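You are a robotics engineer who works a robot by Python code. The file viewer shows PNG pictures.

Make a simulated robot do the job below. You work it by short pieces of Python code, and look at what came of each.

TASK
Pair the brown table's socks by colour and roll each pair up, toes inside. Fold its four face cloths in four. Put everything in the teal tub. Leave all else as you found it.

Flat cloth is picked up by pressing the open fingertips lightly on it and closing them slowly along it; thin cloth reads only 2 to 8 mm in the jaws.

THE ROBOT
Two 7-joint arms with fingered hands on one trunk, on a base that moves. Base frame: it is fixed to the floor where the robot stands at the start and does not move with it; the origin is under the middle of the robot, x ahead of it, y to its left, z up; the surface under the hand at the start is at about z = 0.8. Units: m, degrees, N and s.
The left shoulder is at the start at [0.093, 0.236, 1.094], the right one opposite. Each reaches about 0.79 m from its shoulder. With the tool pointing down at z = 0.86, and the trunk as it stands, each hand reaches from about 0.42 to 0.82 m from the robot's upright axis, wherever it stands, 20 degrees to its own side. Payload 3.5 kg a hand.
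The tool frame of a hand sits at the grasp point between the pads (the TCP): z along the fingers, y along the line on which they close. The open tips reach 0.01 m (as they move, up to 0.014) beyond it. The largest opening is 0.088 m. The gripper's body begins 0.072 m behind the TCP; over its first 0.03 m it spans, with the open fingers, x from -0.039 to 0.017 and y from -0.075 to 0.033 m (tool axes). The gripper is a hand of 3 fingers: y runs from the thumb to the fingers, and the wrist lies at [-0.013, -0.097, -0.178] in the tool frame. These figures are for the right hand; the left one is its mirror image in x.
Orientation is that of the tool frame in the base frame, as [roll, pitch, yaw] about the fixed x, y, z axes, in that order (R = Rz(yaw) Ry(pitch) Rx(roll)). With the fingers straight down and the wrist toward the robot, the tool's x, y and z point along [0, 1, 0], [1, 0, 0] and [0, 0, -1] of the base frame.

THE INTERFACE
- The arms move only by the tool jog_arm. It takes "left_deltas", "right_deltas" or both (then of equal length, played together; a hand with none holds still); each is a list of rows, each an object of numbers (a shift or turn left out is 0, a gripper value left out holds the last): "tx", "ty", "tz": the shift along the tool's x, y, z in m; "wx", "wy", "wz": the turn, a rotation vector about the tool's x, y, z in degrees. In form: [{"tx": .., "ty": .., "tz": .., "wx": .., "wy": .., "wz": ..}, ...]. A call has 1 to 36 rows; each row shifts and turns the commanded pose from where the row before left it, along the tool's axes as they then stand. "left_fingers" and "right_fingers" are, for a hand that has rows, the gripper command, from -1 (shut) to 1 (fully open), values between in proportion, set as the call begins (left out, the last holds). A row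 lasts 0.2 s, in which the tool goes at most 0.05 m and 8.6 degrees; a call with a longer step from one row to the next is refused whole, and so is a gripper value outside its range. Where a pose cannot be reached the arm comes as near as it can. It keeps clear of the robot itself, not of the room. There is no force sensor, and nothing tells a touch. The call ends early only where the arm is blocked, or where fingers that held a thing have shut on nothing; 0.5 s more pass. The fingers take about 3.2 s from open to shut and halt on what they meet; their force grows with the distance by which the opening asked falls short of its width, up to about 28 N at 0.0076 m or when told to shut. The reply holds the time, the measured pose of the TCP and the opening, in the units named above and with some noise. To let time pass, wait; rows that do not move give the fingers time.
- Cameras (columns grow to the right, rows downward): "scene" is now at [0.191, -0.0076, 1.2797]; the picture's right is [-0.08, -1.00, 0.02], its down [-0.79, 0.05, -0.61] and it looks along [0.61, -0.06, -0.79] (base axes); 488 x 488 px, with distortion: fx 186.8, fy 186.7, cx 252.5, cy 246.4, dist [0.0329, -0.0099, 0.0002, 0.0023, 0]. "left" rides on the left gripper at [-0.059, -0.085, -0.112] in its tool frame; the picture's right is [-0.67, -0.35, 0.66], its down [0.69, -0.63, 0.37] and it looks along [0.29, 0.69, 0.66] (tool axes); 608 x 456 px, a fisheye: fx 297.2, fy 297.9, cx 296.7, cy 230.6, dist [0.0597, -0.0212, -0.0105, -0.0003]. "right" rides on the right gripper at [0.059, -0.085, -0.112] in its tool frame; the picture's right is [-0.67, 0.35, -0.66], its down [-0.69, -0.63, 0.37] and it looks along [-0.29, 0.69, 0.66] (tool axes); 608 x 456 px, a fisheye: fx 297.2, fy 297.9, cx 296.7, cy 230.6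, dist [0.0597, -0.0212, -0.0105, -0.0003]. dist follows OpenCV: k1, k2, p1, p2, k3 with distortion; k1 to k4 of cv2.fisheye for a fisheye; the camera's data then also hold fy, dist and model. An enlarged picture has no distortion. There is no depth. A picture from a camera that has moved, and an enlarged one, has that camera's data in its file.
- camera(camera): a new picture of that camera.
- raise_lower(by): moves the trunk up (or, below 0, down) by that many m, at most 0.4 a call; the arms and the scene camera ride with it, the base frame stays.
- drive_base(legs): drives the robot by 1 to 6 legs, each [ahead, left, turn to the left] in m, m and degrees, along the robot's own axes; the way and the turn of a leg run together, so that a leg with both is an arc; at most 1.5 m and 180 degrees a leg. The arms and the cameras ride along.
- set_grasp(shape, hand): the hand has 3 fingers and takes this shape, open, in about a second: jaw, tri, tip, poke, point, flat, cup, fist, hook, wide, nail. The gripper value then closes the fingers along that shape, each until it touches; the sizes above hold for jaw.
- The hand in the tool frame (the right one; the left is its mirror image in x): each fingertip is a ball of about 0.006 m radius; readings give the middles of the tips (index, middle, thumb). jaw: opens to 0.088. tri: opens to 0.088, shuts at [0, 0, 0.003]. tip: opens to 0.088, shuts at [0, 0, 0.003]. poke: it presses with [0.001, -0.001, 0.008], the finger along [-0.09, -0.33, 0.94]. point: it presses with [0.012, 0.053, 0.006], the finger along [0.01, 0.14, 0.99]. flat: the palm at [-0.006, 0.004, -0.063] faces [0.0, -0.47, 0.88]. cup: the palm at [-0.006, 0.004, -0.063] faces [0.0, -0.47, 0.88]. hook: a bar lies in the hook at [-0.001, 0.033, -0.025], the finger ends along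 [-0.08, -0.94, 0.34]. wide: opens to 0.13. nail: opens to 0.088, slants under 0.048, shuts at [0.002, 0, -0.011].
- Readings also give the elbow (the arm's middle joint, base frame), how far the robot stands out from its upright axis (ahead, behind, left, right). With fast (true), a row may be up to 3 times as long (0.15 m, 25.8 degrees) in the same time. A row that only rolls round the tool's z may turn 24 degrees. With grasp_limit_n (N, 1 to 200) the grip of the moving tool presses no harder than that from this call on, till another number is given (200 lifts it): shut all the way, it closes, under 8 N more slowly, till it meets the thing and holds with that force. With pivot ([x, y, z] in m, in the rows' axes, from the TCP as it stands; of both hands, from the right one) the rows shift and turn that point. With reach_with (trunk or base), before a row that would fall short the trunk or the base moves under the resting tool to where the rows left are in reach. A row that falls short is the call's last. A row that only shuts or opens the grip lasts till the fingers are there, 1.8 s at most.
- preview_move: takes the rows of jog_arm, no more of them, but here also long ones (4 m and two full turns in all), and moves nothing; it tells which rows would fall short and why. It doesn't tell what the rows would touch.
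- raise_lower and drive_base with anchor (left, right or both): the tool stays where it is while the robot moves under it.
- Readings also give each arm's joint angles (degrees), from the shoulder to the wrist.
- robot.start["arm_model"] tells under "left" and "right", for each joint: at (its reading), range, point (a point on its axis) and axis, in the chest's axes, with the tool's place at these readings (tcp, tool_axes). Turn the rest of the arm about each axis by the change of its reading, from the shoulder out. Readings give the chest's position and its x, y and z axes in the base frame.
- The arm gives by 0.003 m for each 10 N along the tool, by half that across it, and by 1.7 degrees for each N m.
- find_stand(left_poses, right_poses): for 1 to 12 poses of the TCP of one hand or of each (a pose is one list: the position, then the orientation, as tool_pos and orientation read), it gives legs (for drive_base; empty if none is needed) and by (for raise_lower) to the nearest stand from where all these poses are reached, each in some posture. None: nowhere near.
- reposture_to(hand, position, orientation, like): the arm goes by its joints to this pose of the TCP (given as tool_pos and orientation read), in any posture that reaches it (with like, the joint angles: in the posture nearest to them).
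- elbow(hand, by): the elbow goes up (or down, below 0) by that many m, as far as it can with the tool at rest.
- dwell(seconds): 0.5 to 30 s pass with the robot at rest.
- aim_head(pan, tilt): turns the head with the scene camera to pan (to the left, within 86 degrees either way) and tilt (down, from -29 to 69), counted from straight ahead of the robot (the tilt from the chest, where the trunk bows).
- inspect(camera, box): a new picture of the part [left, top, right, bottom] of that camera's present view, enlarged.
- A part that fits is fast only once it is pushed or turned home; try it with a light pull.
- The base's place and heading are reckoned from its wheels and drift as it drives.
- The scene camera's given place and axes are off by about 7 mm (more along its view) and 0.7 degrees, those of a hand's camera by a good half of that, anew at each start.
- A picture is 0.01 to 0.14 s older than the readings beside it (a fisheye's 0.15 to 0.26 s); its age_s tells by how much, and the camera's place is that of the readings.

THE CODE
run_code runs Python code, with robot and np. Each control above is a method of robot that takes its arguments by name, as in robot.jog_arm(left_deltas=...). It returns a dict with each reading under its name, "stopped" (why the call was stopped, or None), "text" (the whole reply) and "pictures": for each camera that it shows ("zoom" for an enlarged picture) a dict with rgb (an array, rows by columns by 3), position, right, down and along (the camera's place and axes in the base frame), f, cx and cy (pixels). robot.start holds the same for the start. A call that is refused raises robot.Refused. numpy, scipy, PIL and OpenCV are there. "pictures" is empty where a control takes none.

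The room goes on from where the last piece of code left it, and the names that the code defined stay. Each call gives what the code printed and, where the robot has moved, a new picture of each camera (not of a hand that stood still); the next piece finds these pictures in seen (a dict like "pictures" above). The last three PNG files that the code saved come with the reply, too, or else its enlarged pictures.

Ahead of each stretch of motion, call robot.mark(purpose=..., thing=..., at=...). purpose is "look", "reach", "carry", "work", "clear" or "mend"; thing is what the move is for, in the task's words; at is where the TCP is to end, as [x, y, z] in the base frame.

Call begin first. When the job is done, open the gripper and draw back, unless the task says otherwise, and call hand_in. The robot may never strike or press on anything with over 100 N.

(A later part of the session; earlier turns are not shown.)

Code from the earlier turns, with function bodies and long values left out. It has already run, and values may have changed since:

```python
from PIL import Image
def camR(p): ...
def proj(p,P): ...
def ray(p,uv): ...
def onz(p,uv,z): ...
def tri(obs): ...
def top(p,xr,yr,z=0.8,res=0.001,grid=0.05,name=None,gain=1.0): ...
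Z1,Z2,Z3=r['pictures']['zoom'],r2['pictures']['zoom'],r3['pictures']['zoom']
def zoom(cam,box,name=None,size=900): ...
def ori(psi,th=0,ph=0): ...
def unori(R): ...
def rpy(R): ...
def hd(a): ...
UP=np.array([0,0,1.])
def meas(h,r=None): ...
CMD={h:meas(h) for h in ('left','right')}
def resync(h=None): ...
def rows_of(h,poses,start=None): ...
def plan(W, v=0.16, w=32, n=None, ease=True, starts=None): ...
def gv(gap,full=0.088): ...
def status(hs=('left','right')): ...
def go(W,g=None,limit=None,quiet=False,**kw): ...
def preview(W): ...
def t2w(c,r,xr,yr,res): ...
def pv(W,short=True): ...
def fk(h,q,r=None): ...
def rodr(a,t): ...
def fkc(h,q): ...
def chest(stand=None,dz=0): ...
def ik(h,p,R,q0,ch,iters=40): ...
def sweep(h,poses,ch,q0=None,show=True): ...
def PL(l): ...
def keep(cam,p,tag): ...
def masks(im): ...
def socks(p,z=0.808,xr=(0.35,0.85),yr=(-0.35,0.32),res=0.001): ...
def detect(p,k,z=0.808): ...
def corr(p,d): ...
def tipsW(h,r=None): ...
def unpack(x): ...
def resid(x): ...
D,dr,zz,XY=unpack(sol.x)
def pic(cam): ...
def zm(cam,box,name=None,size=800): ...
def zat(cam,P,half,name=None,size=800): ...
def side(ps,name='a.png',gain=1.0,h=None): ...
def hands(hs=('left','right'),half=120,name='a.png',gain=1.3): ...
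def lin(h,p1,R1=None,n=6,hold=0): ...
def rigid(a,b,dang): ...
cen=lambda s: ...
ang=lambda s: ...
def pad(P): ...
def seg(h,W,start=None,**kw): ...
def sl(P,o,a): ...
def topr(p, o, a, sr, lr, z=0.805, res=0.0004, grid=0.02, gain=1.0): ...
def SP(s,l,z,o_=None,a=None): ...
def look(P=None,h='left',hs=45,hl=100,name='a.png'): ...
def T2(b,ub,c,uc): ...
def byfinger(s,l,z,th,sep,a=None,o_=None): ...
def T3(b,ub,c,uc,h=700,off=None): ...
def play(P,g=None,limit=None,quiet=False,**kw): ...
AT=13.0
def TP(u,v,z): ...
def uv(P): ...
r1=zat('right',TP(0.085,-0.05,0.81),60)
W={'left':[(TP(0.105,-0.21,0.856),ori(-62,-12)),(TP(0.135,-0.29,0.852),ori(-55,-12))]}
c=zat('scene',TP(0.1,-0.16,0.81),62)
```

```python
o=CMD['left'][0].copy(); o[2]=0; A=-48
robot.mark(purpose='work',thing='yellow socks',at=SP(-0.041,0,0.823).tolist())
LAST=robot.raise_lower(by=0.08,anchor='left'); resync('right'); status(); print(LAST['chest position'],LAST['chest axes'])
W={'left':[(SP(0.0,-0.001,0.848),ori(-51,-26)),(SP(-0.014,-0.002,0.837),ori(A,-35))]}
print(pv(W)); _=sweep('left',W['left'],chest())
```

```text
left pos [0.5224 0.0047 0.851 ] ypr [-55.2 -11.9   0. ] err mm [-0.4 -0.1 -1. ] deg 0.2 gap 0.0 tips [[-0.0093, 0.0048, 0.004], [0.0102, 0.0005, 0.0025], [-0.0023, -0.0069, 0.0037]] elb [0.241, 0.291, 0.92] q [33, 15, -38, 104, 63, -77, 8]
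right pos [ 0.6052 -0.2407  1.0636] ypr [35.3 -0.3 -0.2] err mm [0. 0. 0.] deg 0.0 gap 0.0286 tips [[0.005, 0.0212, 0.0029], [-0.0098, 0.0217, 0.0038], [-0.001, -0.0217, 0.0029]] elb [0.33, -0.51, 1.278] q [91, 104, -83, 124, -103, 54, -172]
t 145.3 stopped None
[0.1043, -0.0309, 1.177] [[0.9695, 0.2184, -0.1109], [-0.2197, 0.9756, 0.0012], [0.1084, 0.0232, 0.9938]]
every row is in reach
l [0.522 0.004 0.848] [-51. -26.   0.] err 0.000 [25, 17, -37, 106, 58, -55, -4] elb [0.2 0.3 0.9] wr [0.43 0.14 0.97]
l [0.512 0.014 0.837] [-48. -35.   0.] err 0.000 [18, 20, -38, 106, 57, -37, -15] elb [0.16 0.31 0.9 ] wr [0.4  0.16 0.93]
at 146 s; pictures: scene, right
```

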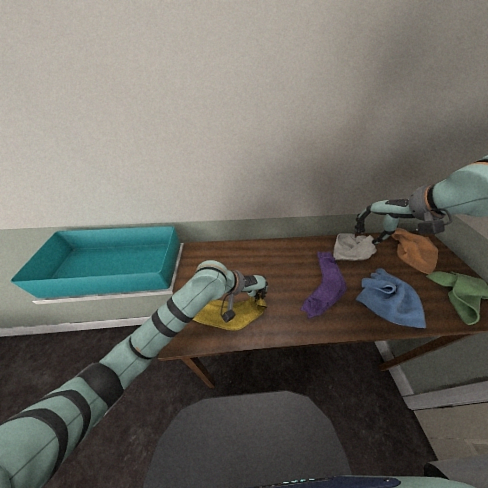

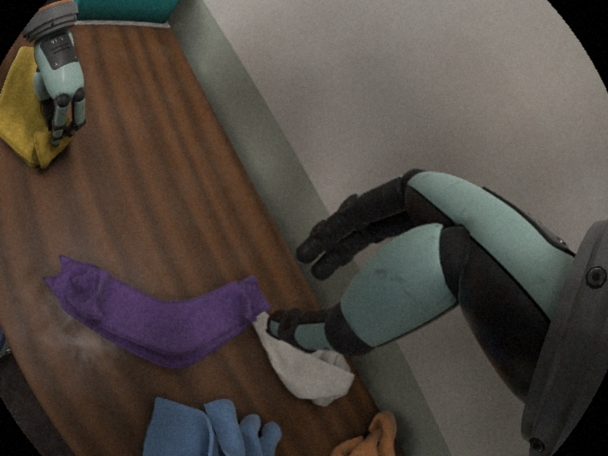

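```python
CMD['left']=(meas('left')[0]-[0,0,0.001],meas('left')[1])
go(W,v=0.05)
def look3(P=None,hl=80,hs=28,hr=40,name='a.png'):
    P=meas('left')[0] if P is None else P
    b=zat('left',P,hl); c=zat('scene',P,hs); r_=zat('right',P,hr); side([b,c,r_],name,1.25,h=480); return b,c,r_
b,c,r_=look3()
```

```text
left pos [0.5121 0.0141 0.8392] ypr [-47.8 -35.1   0.4] err mm [0.2 0.2 2.2] deg 0.5 gap 0.0 tips [[-0.0093, 0.0048, 0.004], [0.0102, 0.0005, 0.0025], [-0.0023, -0.0069, 0.0037]] elb [0.149, 0.297, 0.889] q [16, 17, -36, 108, 57, -41, -17]
t 147.3 stopped None
wall 14 s
at 148 s; pictures: scene, left, a.png
```

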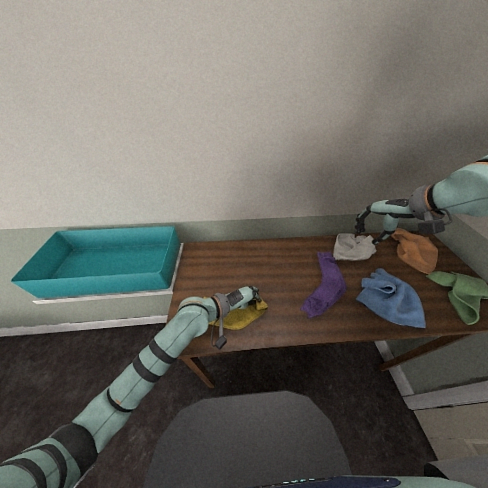

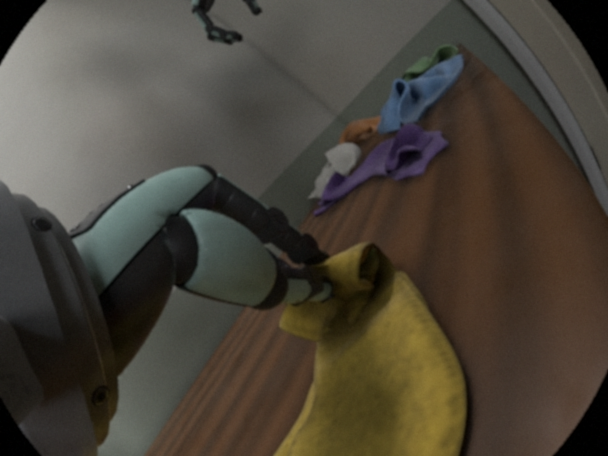

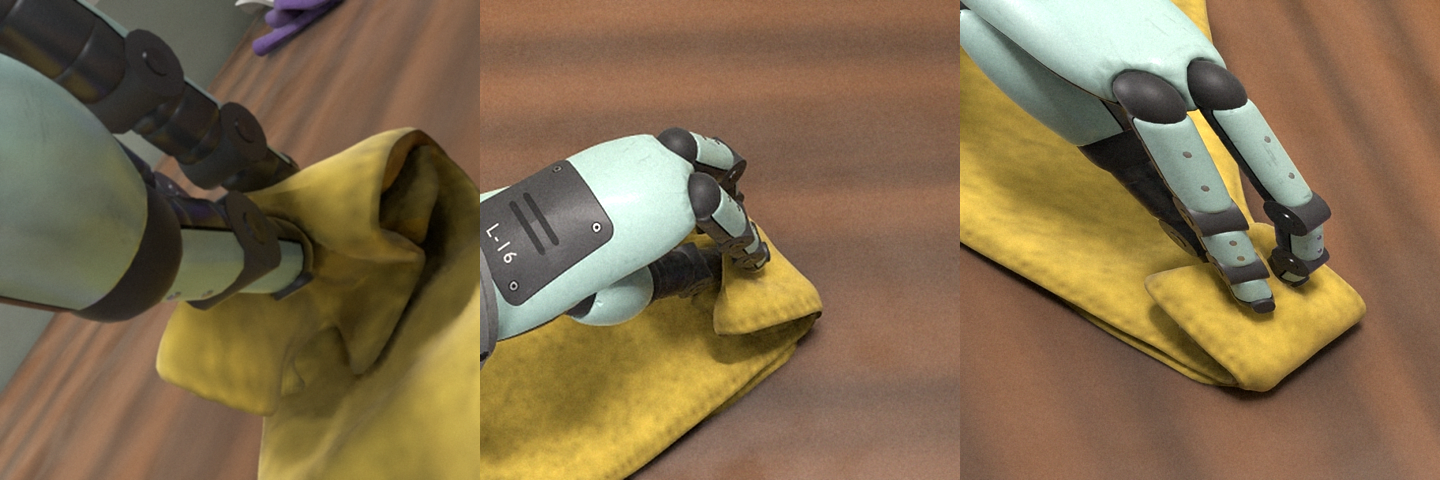

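```python
go({'left':[(SP(-0.027,-0.002,0.83),ori(A,-36)),(SP(-0.043,-0.002,0.8225),ori(A,-36))]},v=0.04)
print(sl(tipsW('left'),o,A))
b,c,r_=look3()
```

```text
left pos [0.4924 0.0355 0.825 ] ypr [-47.9 -35.9   0.4] err mm [-0.1  0.1  2.5] deg 0.4 gap 0.0 tips [[-0.0093, 0.0048, 0.004], [0.0102, 0.0005, 0.0025], [-0.0023, -0.0069, 0.0037]] elb [0.126, 0.319, 0.892] q [12, 22, -36, 109, 62, -36, -23]
t 149.2 stopped None
wall 14 s
[[-0.0369 -0.0113  0.8245]
 [-0.0413  0.0082  0.8233]
 [-0.0465 -0.0043  0.8179]]
at 149 s; pictures: scene, left, a.png
```

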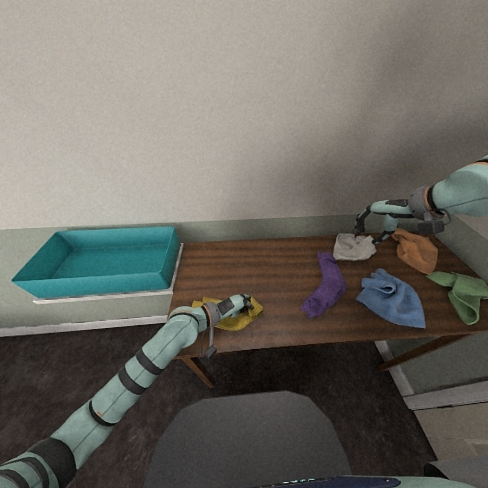

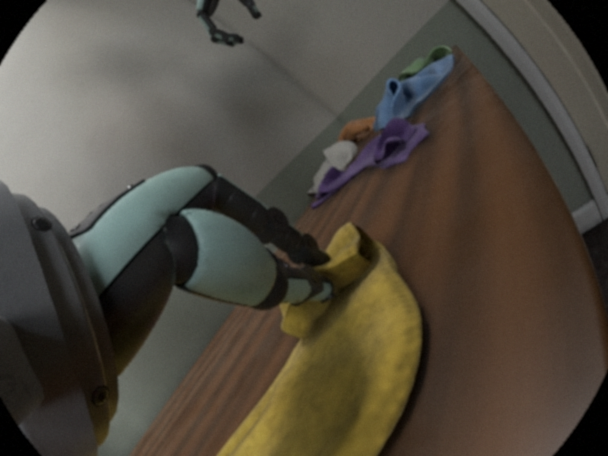

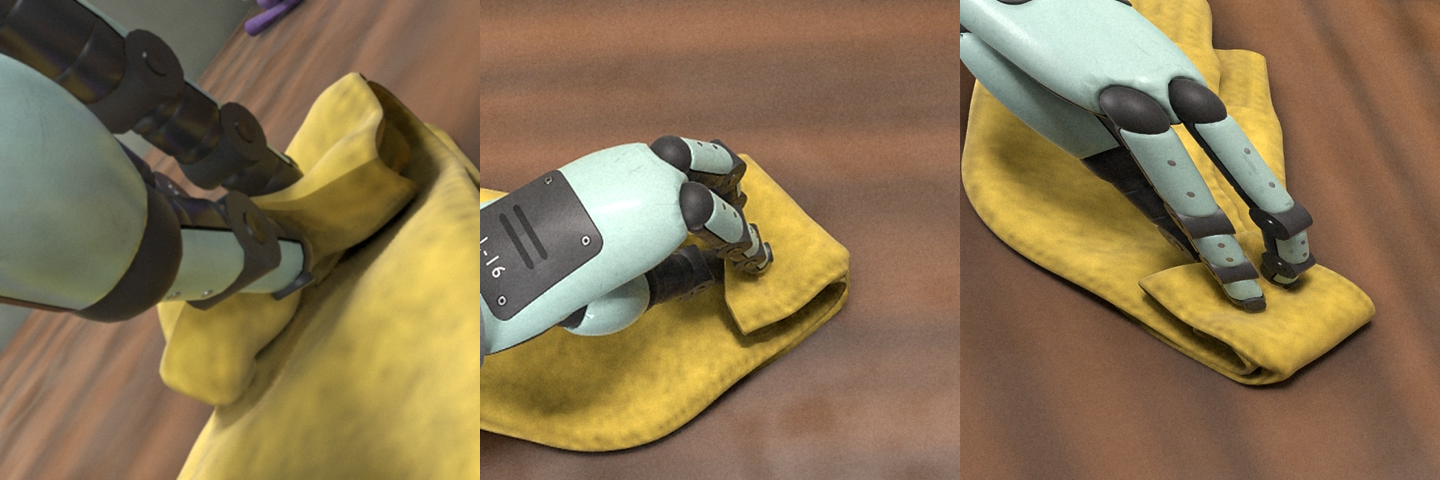

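```python
P=[]
for k in range(1,6):
    u=k/5; sep=0.012+0.026*u
    P.append(byfinger(-0.039-0.004*u,-0.002,0.8215-0.002*u,-36+31*u**0.85,sep))
P+=seg('left',[(SP(-0.06,-0.002,0.845),ori(A,0)),(SP(-0.025,-0.002,0.852),ori(A,10))],start=P[-1],v=0.07)
play({'left':P},g={'left':gv(0.03)})
b,c,r_=look3(SP(-0.035,0,0.812),hl=90)
side([topr(c,o,A,(-0.12,0.03),(-0.07,0.08),z=0.815,res=0.0003),topr(r_,o,A,(-0.12,0.03),(-0.07,0.08),z=0.815,res=0.0003)],'b.png',1.1)
```

```text
left pos [0.504  0.0221 0.8545] ypr [-47.8  10.    0.1] err mm [-0.6  0.1  2.5] deg 0.2 gap 0.0297 tips [[-0.0048, 0.021, 0.003], [0.0092, 0.0208, 0.0033], [0.0002, -0.0213, 0.0031]] elb [0.282, 0.272, 0.943] q [42, 12, -41, 103, 69, -108, 36]
t 151.9 stopped None
wall 44 s
at 152 s; pictures: scene, left, a.png, b.png
```

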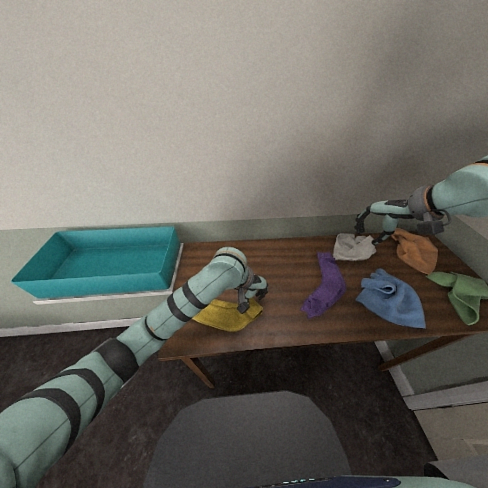

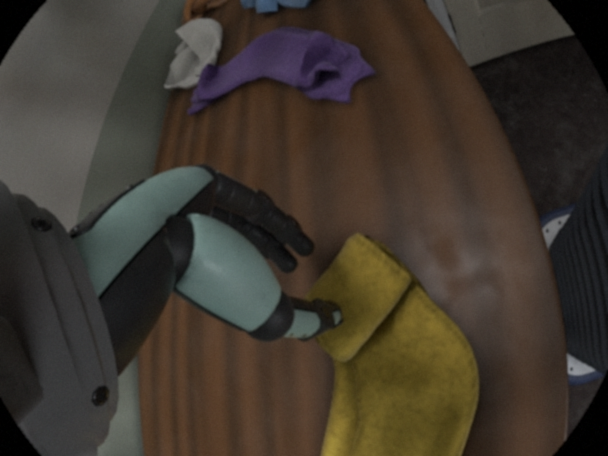

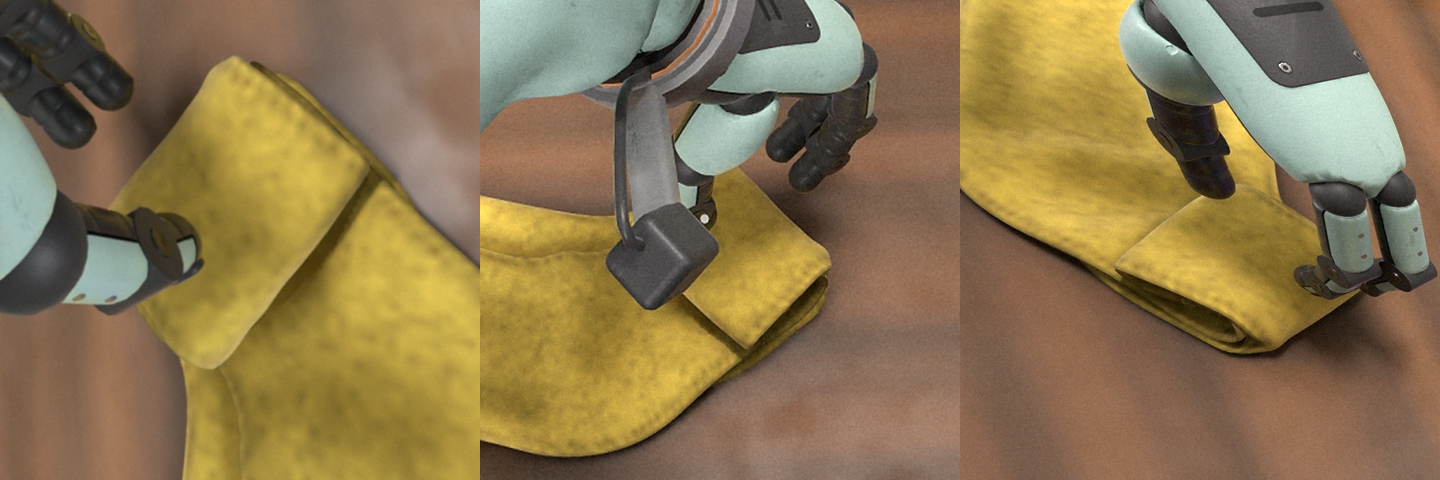

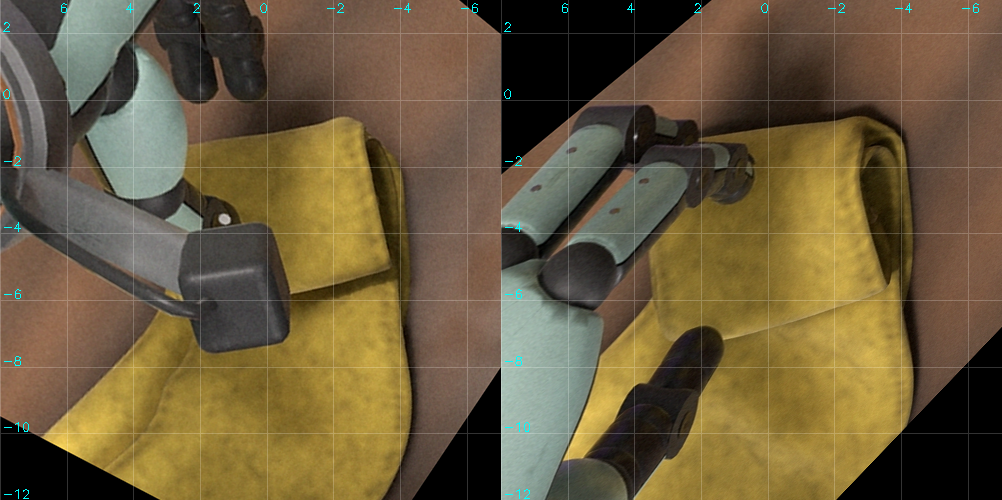

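```python
CMD['left']=(CMD['left'][0]+[0,0,0.001],CMD['left'][1])
def bf(p,psi,th,sep):
    R=ori(psi,th); return np.array(p)-R@np.array([0,sep/2,0.003]),R
robot.mark(purpose='work',thing='yellow socks',at=SP(-0.114,0.011,0.828).tolist())
ps=-40
f0=SP(0.003,-0.001,0.8072); p1,R1=bf(f0,ps,11,0.042)
go({'left':[(p1+[0,0,0.018],R1),(p1,R1)]},v=0.07,quiet=True)
print(sl(tipsW('left'),o,A))
r1=zat('right',SP(-0.035,0,0.812),36)
P=[bf(f0-0.02*u*hd(ps)+UP*0.002*u,ps,11+14*u,0.042-0.027*u) for u in np.arange(1,6)/5]
play({'left':P+[P[-1]]},g={'left':-1},limit=10)
print(sl(tipsW('left'),o,A))
r2=zat('right',SP(-0.035,0,0.812),36)
go({'left':[(SP(-0.032,-0.001,0.838),ori(-43,8)),(SP(-0.066,0.001,0.855),ori(-52,-15))]},v=0.07,w=36)
r3=zat('right',SP(-0.06,0,0.825),40); b=zat('left',meas('left')[0],90); side([r1,r2,r3,b],'a.png',1.25,h=400)
```

```text
[[ 0.0035 -0.0056  0.809 ]
 [ 0.0012  0.0082  0.8088]
 [-0.0384 -0.0065  0.8169]]
left pos [0.505  0.0184 0.8167] ypr [-39.7  24.8   0.6] err mm [0.5 0.1 1.6] deg 0.5 gap 0.0 tips [[-0.0057, 0.0036, 0.0044], [0.0099, 0.0043, 0.0036], [0.0011, -0.0139, 0.0043]] elb [0.325, 0.261, 0.98] q [53, 11, -53, 88, 76, -110, 52]
t 154.6 stopped None
wall 34 s
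[[-0.0198 -0.0095  0.8111]
 [-0.021   0.0061  0.8117]
 [-0.0364 -0.0051  0.8186]]
left pos [0.4786 0.055  0.8558] ypr [-51.9 -15.1   0.4] err mm [-0.8  0.5  0.8] deg 0.5 gap 0.0 tips [[-0.0068, 0.0027, 0.0042], [0.0093, 0.0056, 0.0052], [0.0, -0.0109, 0.0032]] elb [0.2, 0.369, 0.937] q [28, 32, -42, 118, 61, -66, 14]
t 156.7 stopped None
wall 43 s
at 157 s; pictures: scene, left, a.png
```

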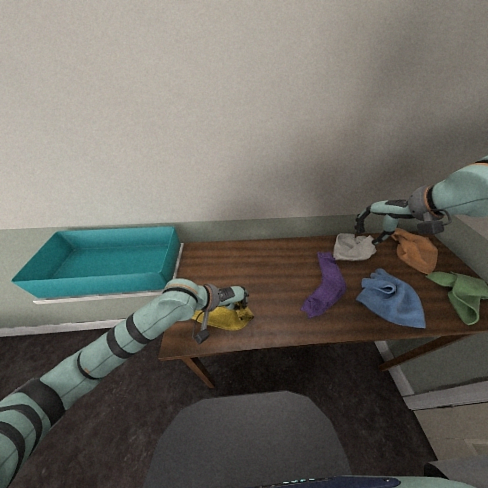

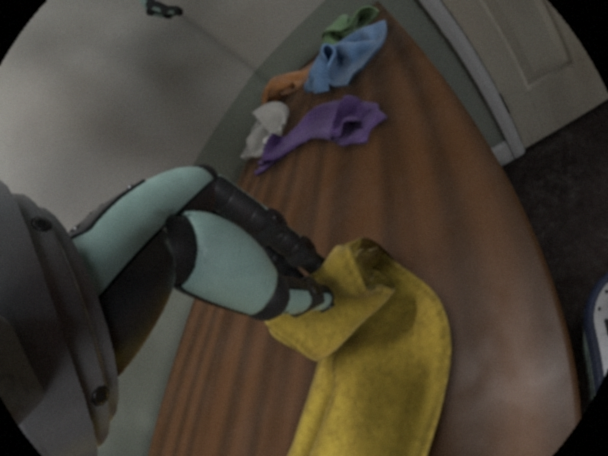

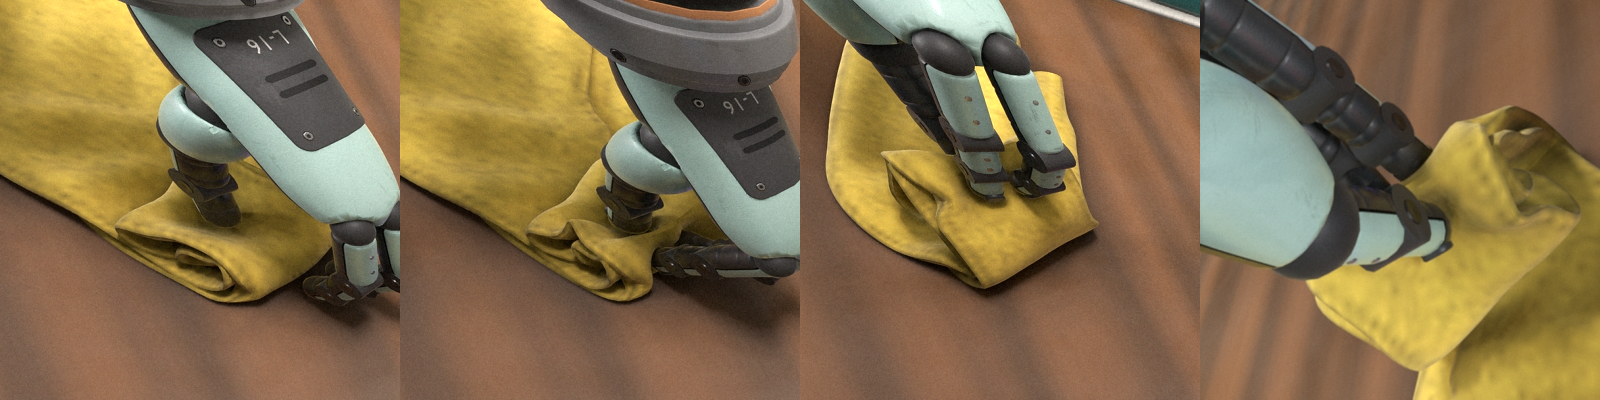

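```python
go({'left':[(SP(-0.072,0.002,0.846),ori(-58,-35)),(SP(-0.084,0.005,0.836),ori(-63,-37)),(SP(-0.101,0.01,0.826),ori(-68,-37))]},v=0.045)
tp=tipsW('left'); print(sl(tp,o,A))
b,c,r_=look3(name='a.png')
```

```text
left pos [0.462  0.0866 0.8275] ypr [-67.8 -37.2   0. ] err mm [-0.6  0.   1.5] deg 0.3 gap 0.0 tips [[-0.007, 0.0034, 0.0034], [0.0093, 0.0056, 0.0052], [0.0, -0.0109, 0.0032]] elb [0.157, 0.408, 0.951] q [22, 41, -42, 104, 118, -41, -62]
t 158.8 stopped None
wall 42 s
[[-0.0993  0.0014  0.8268]
 [-0.0912  0.0157  0.8267]
 [-0.1078  0.0119  0.8184]]
at 159 s; pictures: scene, left, a.png
```

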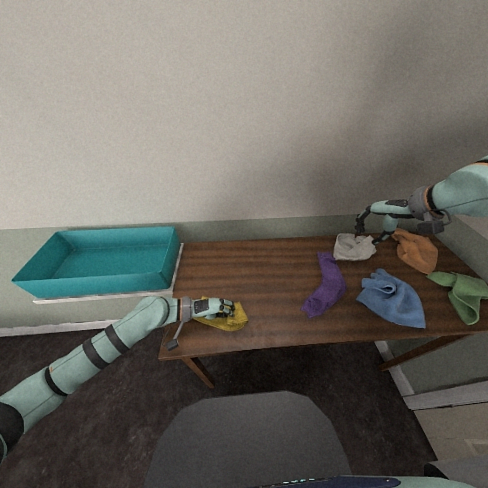

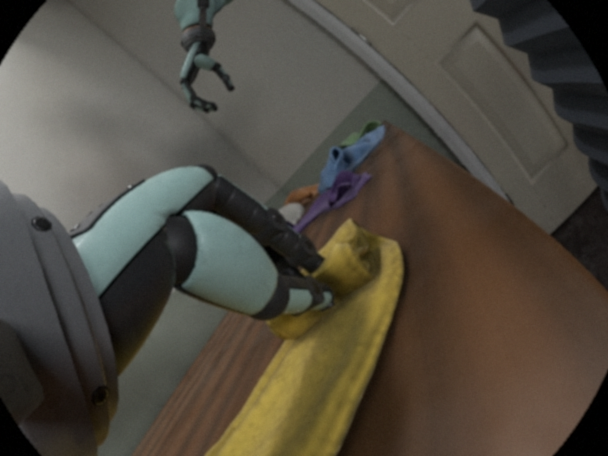

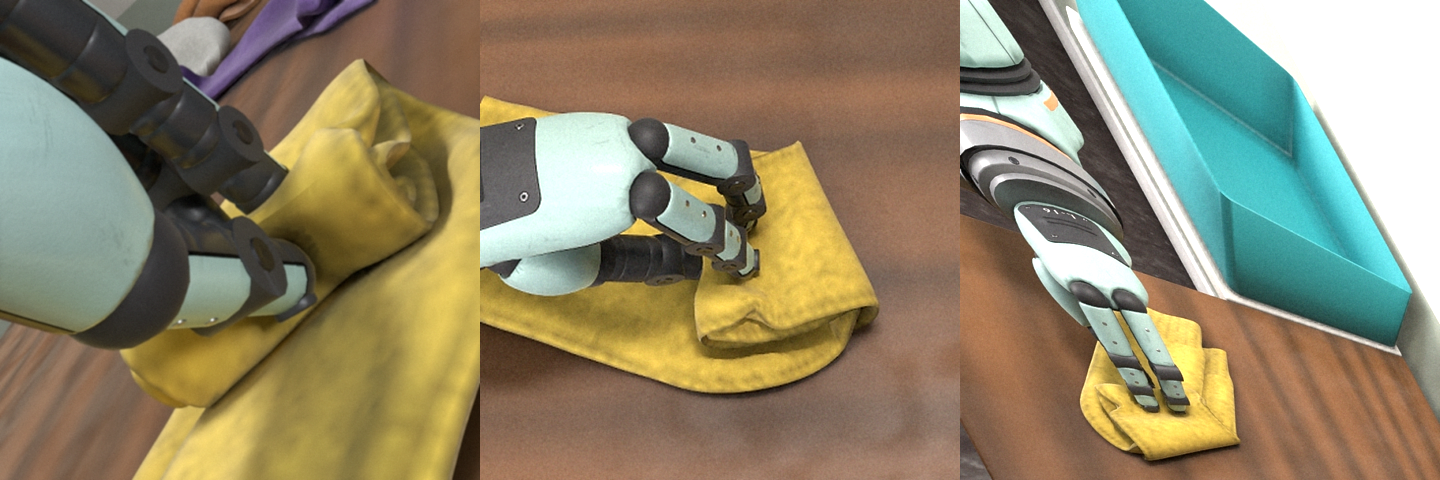

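```python
def release(psi,th0,nxt,gap=0.03,dz=-0.002,h='left'):
    tp=tipsW(h); f0=tp[:2].mean(0)-(meas(h)[0]-CMD[h][0]); sep0=np.linalg.norm(tp[:2].mean(0)-tp[2]); P=[]
    f0=f0-(np.dot(f0-CMD[h][0],hd(psi+90)))*hd(psi+90)
    for k in range(1,6):
        u=k/5; P.append(bf(f0-0.004*u*hd(psi)+UP*dz*u,psi,th0+(-5-th0)*u**0.85,sep0+(gap+0.01-sep0)*u))
    P+=seg(h,[(P[-1][0]+UP*0.025,ori(psi,0))]+nxt,start=P[-1],v=0.08)
    return play({h:P},g={h:gv(gap)})
release(-68,-37,[(SP(-0.078,0.004,0.86),ori(-64,10))],gap=0.034)
o=TP(0.09,-0.22,0); A=-77
b,c,r_=look3(SP(-0.015,0,0.812),hl=90,hs=35)
side([topr(c,o,A,(-0.17,0.05),(-0.06,0.1),z=0.812,res=0.0004),topr(r_,o,A,(-0.17,0.05),(-0.06,0.1),z=0.812,res=0.0004),topr(b,o,A,(-0.17,0.05),(-0.06,0.1),z=0.812,res=0.0004)],'b.png',1.1)
```

```text
left pos [0.4736 0.0654 0.861 ] ypr [-63.9  10.2   0.3] err mm [ 0. -0.  1.] deg 0.4 gap 0.0343 tips [[-0.0053, 0.0234, 0.0042], [0.0093, 0.023, 0.0031], [0.0007, -0.0241, 0.0028]] elb [0.326, 0.386, 1.065] q [63, 39, -68, 111, 84, -75, 26]
t 165.7 stopped None
wall 111 s
at 166 s; pictures: scene, left, a.png, b.png
```

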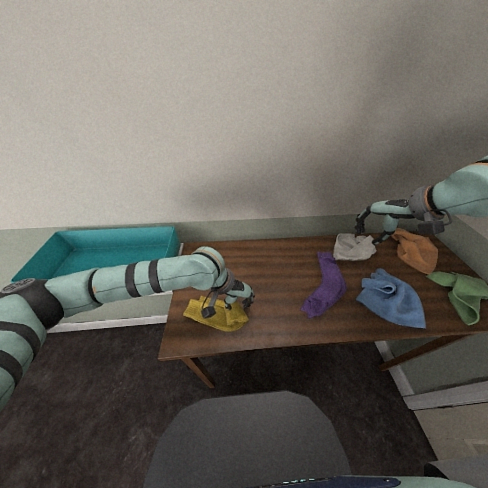

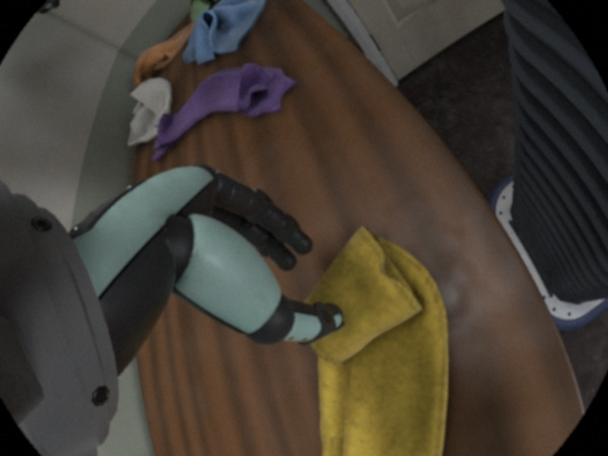

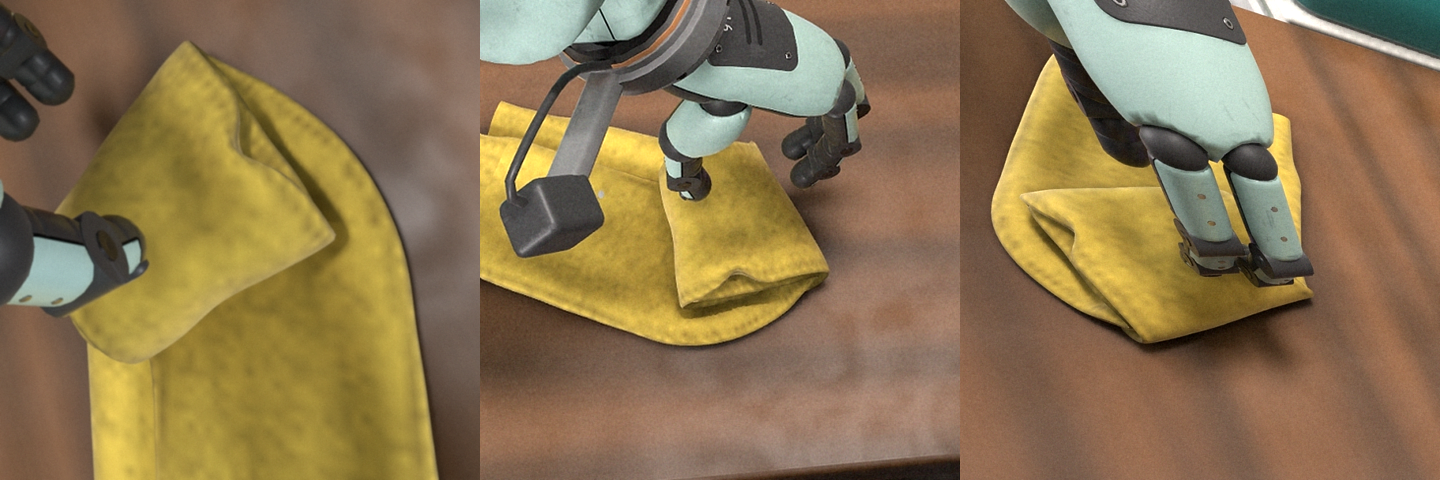

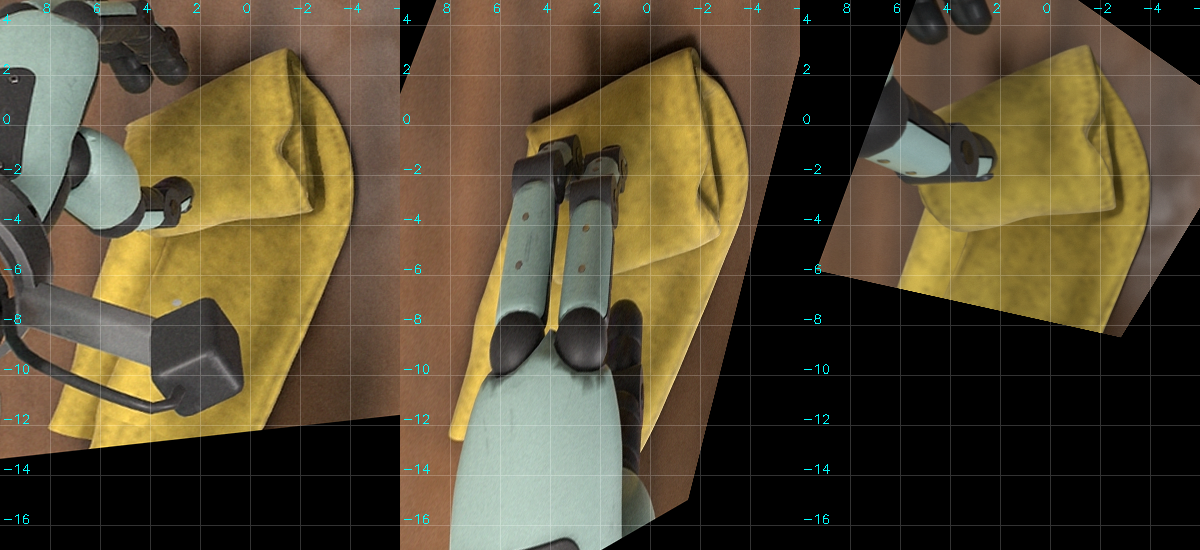

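```python
def pinch_bend(pb,ps,zt=0.817,depth=0.031,h='left',pics=True):
    # pb: point on the far bend (xy); fingers go behind it on the table, thumb on top
    f0=np.r_[pb[:2],0.8072]+0.012*hd(ps); sep=depth+0.013; th=np.degrees(np.arcsin((zt-0.8082)/sep))
    p1,R1=bf(f0,ps,th,sep)
    go({h:[(p1+[0,0,0.022],R1),(p1,R1)]},v=0.07,quiet=True,g={h:gv(sep-0.013)})
    P=[bf(f0-(sep-0.022)*u*hd(ps)+UP*0.002*u,ps,th+14*u,sep-(sep-0.017)*u) for u in np.arange(1,6)/5]
    play({h:P+[P[-1]]},g={h:-1},limit=10)
    return tipsW(h)
robot.mark(purpose='work',thing='yellow socks',at=SP(-0.08,0.02,0.83).tolist())
tp=pinch_bend(SP(0.014,0.014,0),-56,zt=0.818,depth=0.033); print(sl(tp,o,A))
r2=zat('right',SP(-0.01,0.01,0.812),36)
W={'left':[(SP(-0.012,0.011,0.84),ori(-62,8)),(SP(-0.04,0.012,0.858),ori(-76,-18)),(SP(-0.052,0.014,0.85),ori(-88,-35))]}
print(pv(W)); go(W,v=0.07,w=38)
b,c,r_=look3(name='a.png')
```

```text
left pos [0.4699 0.0671 0.8171] ypr [-55.6  26.3   0.4] err mm [ 0.2 -0.5  1.4] deg 0.4 gap 0.0 tips [[-0.006, 0.0032, 0.0045], [0.009, 0.0034, 0.0044], [0.0012, -0.0156, 0.0043]] elb [0.355, 0.34, 1.065] q [68, 30, -76, 100, 88, -87, 41]
t 168.9 stopped None
wall 28 s
[[ 4.000e-04  2.300e-03  8.116e-01]
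 [-4.800e-03  1.630e-02  8.117e-01]
 [-1.780e-02  2.800e-03  8.202e-01]]
every row is in reach
left pos [0.4651 0.1169 0.8509] ypr [-88.3 -35.    0.5] err mm [-0.   0.2  0.9] deg 0.4 gap 0.0 tips [[-0.004, 0.0043, 0.004], [0.0093, 0.0033, 0.0037], [-0.0002, -0.0112, 0.0028]] elb [0.211, 0.42, 0.985] q [34, 44, -44, 93, 141, -68, -66]
t 171.9 stopped None
wall 55 s
at 173 s; pictures: scene, left, a.png
```

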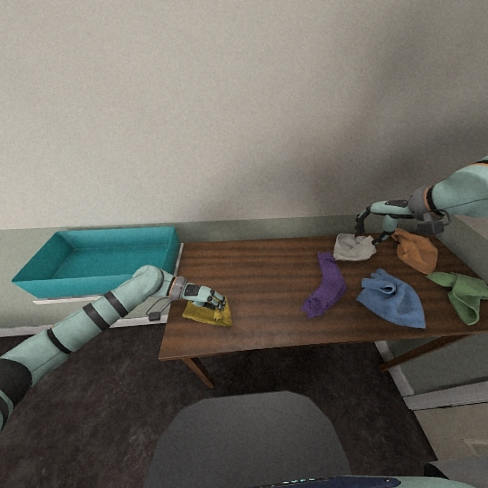

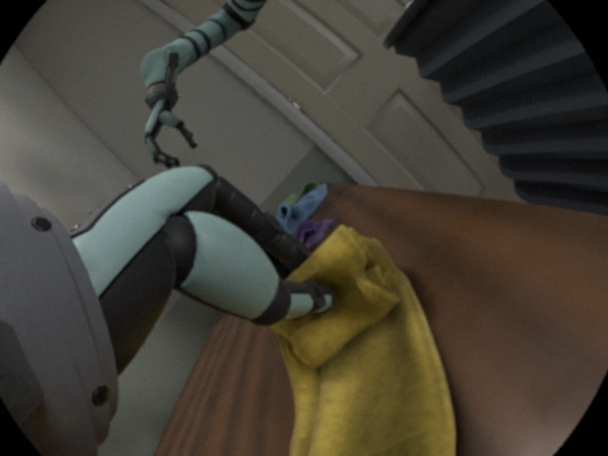

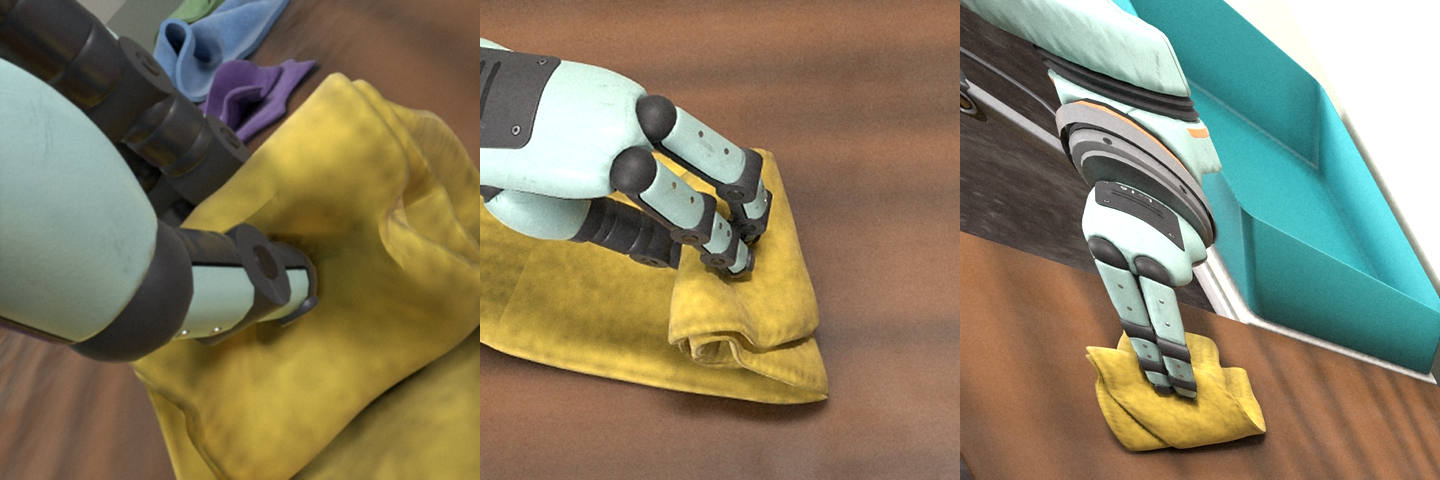

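```python
tc=zm('scene',[0,190,220,340]); tr_=pic('right')
Image.fromarray(tc['rgb']).resize((976,976),Image.BICUBIC).save('a.png')
X,e=tri([(r_,[(1241-960)*608/480,205*608/480]),(corr(Z3,D['scene']),[277,212])]); print(X,e,uv(X))
X2,e=tri([(r_,[(1438-960)*608/480,322*608/480]),(corr(Z3,D['scene']),[295,95])]); print(X2,e,uv(X2))
p,R,pts,ax=fk('left',LAST['left_joint angles']); print(pts[3:].round(3),uv(pts[3:]))
```

```text
[0.52612876 0.31432119 0.90433712] [np.float64(0.0007115602315507685), np.float64(0.0007115602315509287)] [[0.208 0.011]]
[0.7287538  0.36214558 0.89560499] [np.float64(0.0077733402764470425), np.float64(0.007773340276447381)] [[0.416 0.012]]
[[0.21  0.419 0.985]
 [0.299 0.394 0.96 ]
 [0.467 0.298 0.943]
 [0.469 0.245 0.926]] [[-0.076  0.184]
 [ 0.005  0.139]
 [ 0.147  0.008]
 [ 0.137 -0.044]]
at 173 s; pictures: a.png
```

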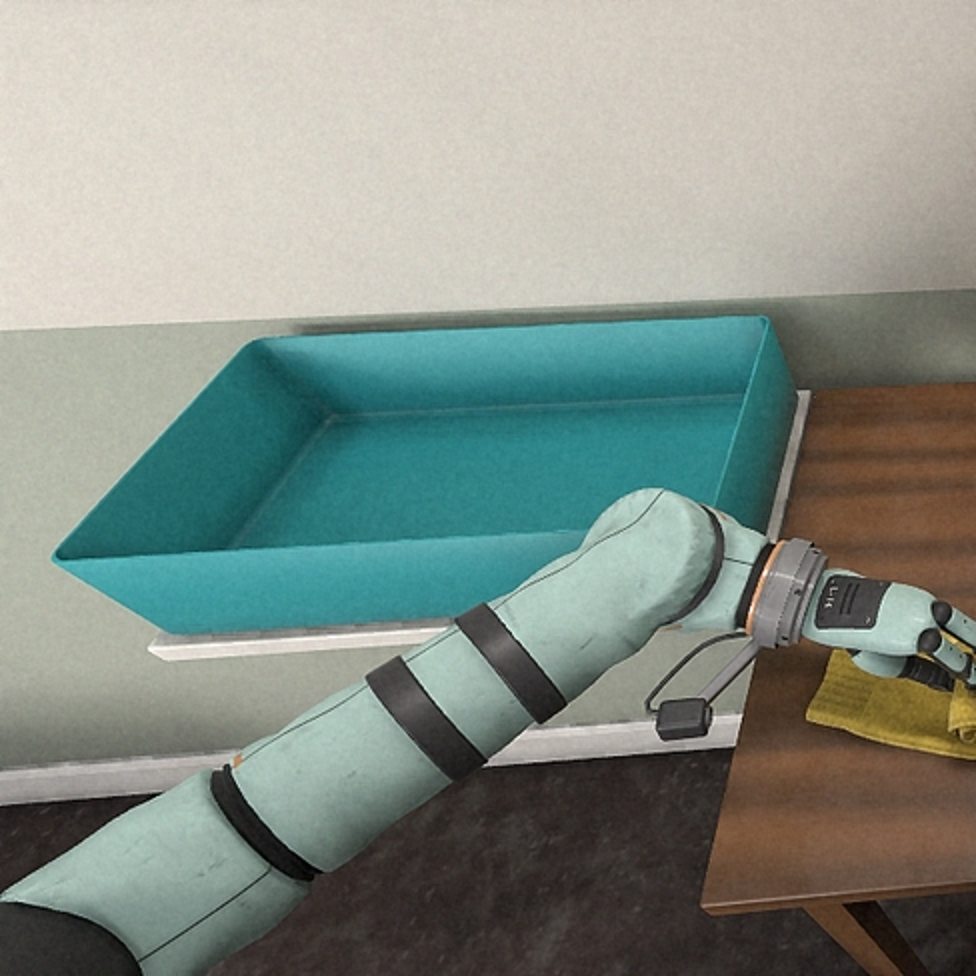

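```python
W={'left':[(SP(-0.01,0.018,0.853),ori(-84,-30)),(SP(0.145,0.05,0.85),ori(-76,-28))]}
print(pv(W)); go(W,v=0.1)
b,c,r_=look3(meas('left')[0]-0.05*hd(-77)-0.03*UP,hl=120,hs=50,hr=70)
side([topr(c,o,A,(-0.05,0.19),(-0.03,0.13),z=0.81,res=0.0005)],'b.png',1.1)
```

```text
every row is in reach
left pos [ 0.5451 -0.0673  0.8515] ypr [-76.2 -28.1   0.3] err mm [ 0.6 -0.1  1.5] deg 0.3 gap 0.0 tips [[-0.004, 0.0043, 0.004], [0.0093, 0.0033, 0.0037], [-0.0002, -0.0112, 0.0028]] elb [0.317, 0.309, 0.987] q [52, 21, -59, 84, 102, -39, -39]
t 176.3 stopped None
wall 65 s
at 177 s; pictures: scene, left, a.png, b.png
```

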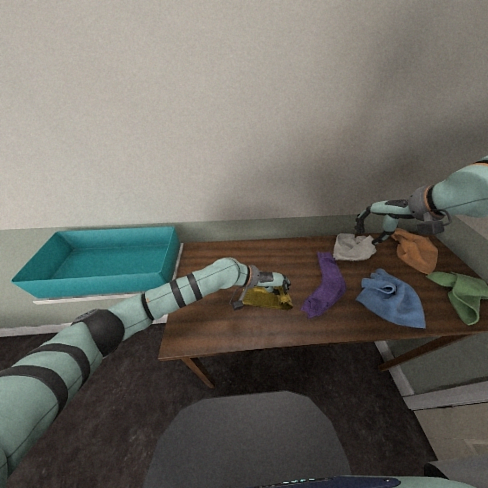

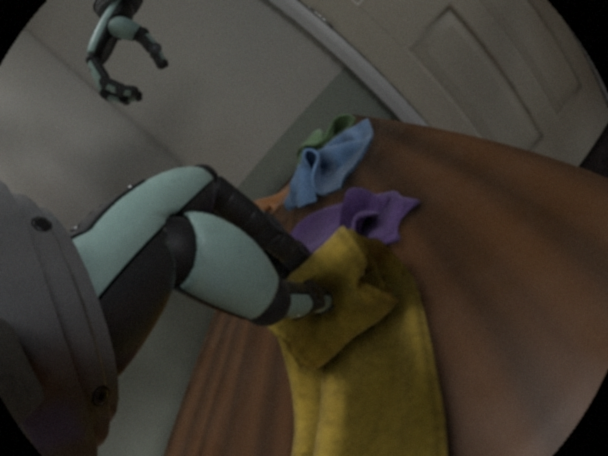

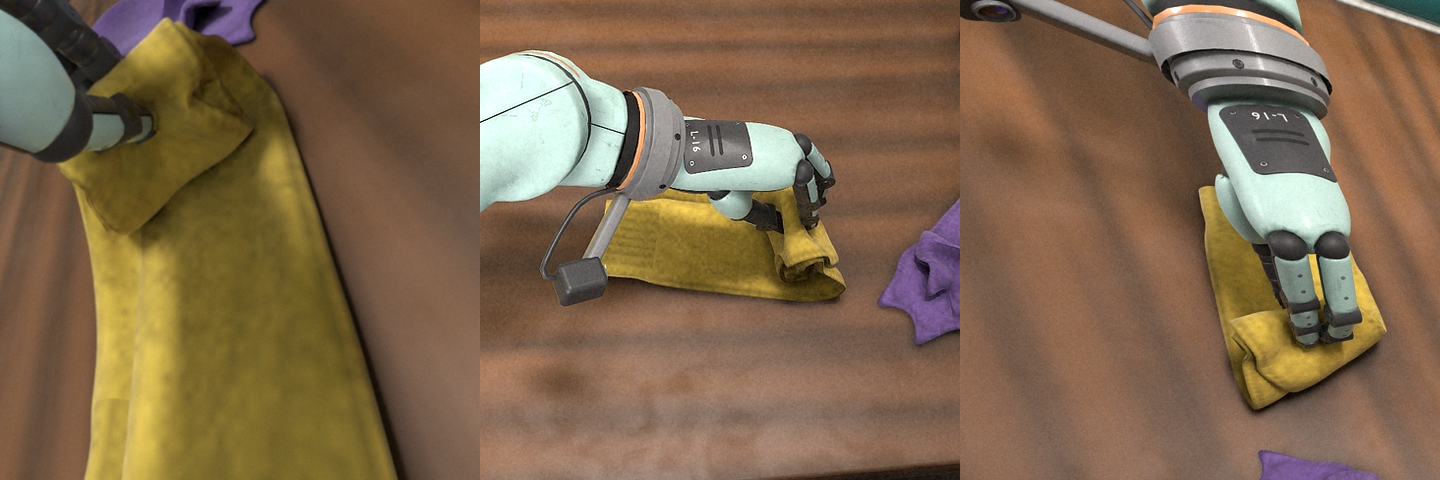

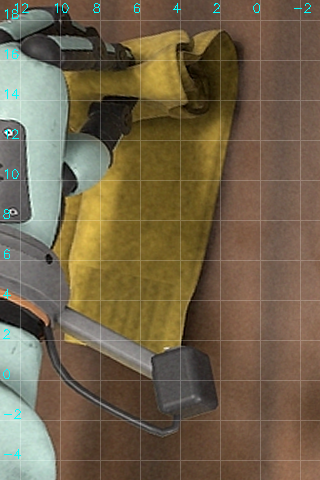

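```python
go({'left':[(SP(0.138,0.051,0.846),ori(-83,-37)),(SP(0.126,0.054,0.837),ori(-89,-38)),(SP(0.110,0.058,0.828),ori(-93,-38))]},v=0.045)
print(sl(tipsW('left'),o,A))
b,c,r_=look3(name='a.png')
release(-93,-38,[(SP(0.138,0.055,0.865),ori(-85,10))],gap=0.036)
b,c,r_=look3(SP(0.11,0.055,0.815),hl=100,hs=35,hr=50,name='b.png')
side([topr(x,o,A,(-0.01,0.19),(-0.01,0.13),z=0.812,res=0.0004) for x in (c,r_,b)],'c.png',1.1)
```

```text
left pos [ 0.5448 -0.032   0.8297] ypr [-92.9 -37.9   0.3] err mm [ 0.4 -0.8  1.7] deg 0.4 gap 0.0 tips [[-0.004, 0.0043, 0.004], [0.0093, 0.0033, 0.0037], [-0.0002, -0.0112, 0.0028]] elb [0.311, 0.279, 0.97] q [49, 14, -46, 61, 137, -72, -70]
t 182.1 stopped None
wall 112 s
[[0.1154 0.0527 0.8292]
 [0.118  0.0658 0.8288]
 [0.1039 0.0599 0.8206]]
left pos [ 0.5479 -0.0593  0.8665] ypr [-84.7  10.    0. ] err mm [ 0.1 -0.1  1.5] deg 0.3 gap 0.0362 tips [[-0.0043, 0.0244, 0.0034], [0.0087, 0.0244, 0.0029], [-0.001, -0.0253, 0.0024]] elb [0.397, 0.246, 1.103] q [80, 14, -76, 74, 105, -68, -7]
t 185.7 stopped None
wall 31 s
at 186 s; pictures: scene, left, a.png, b.png, c.png
```

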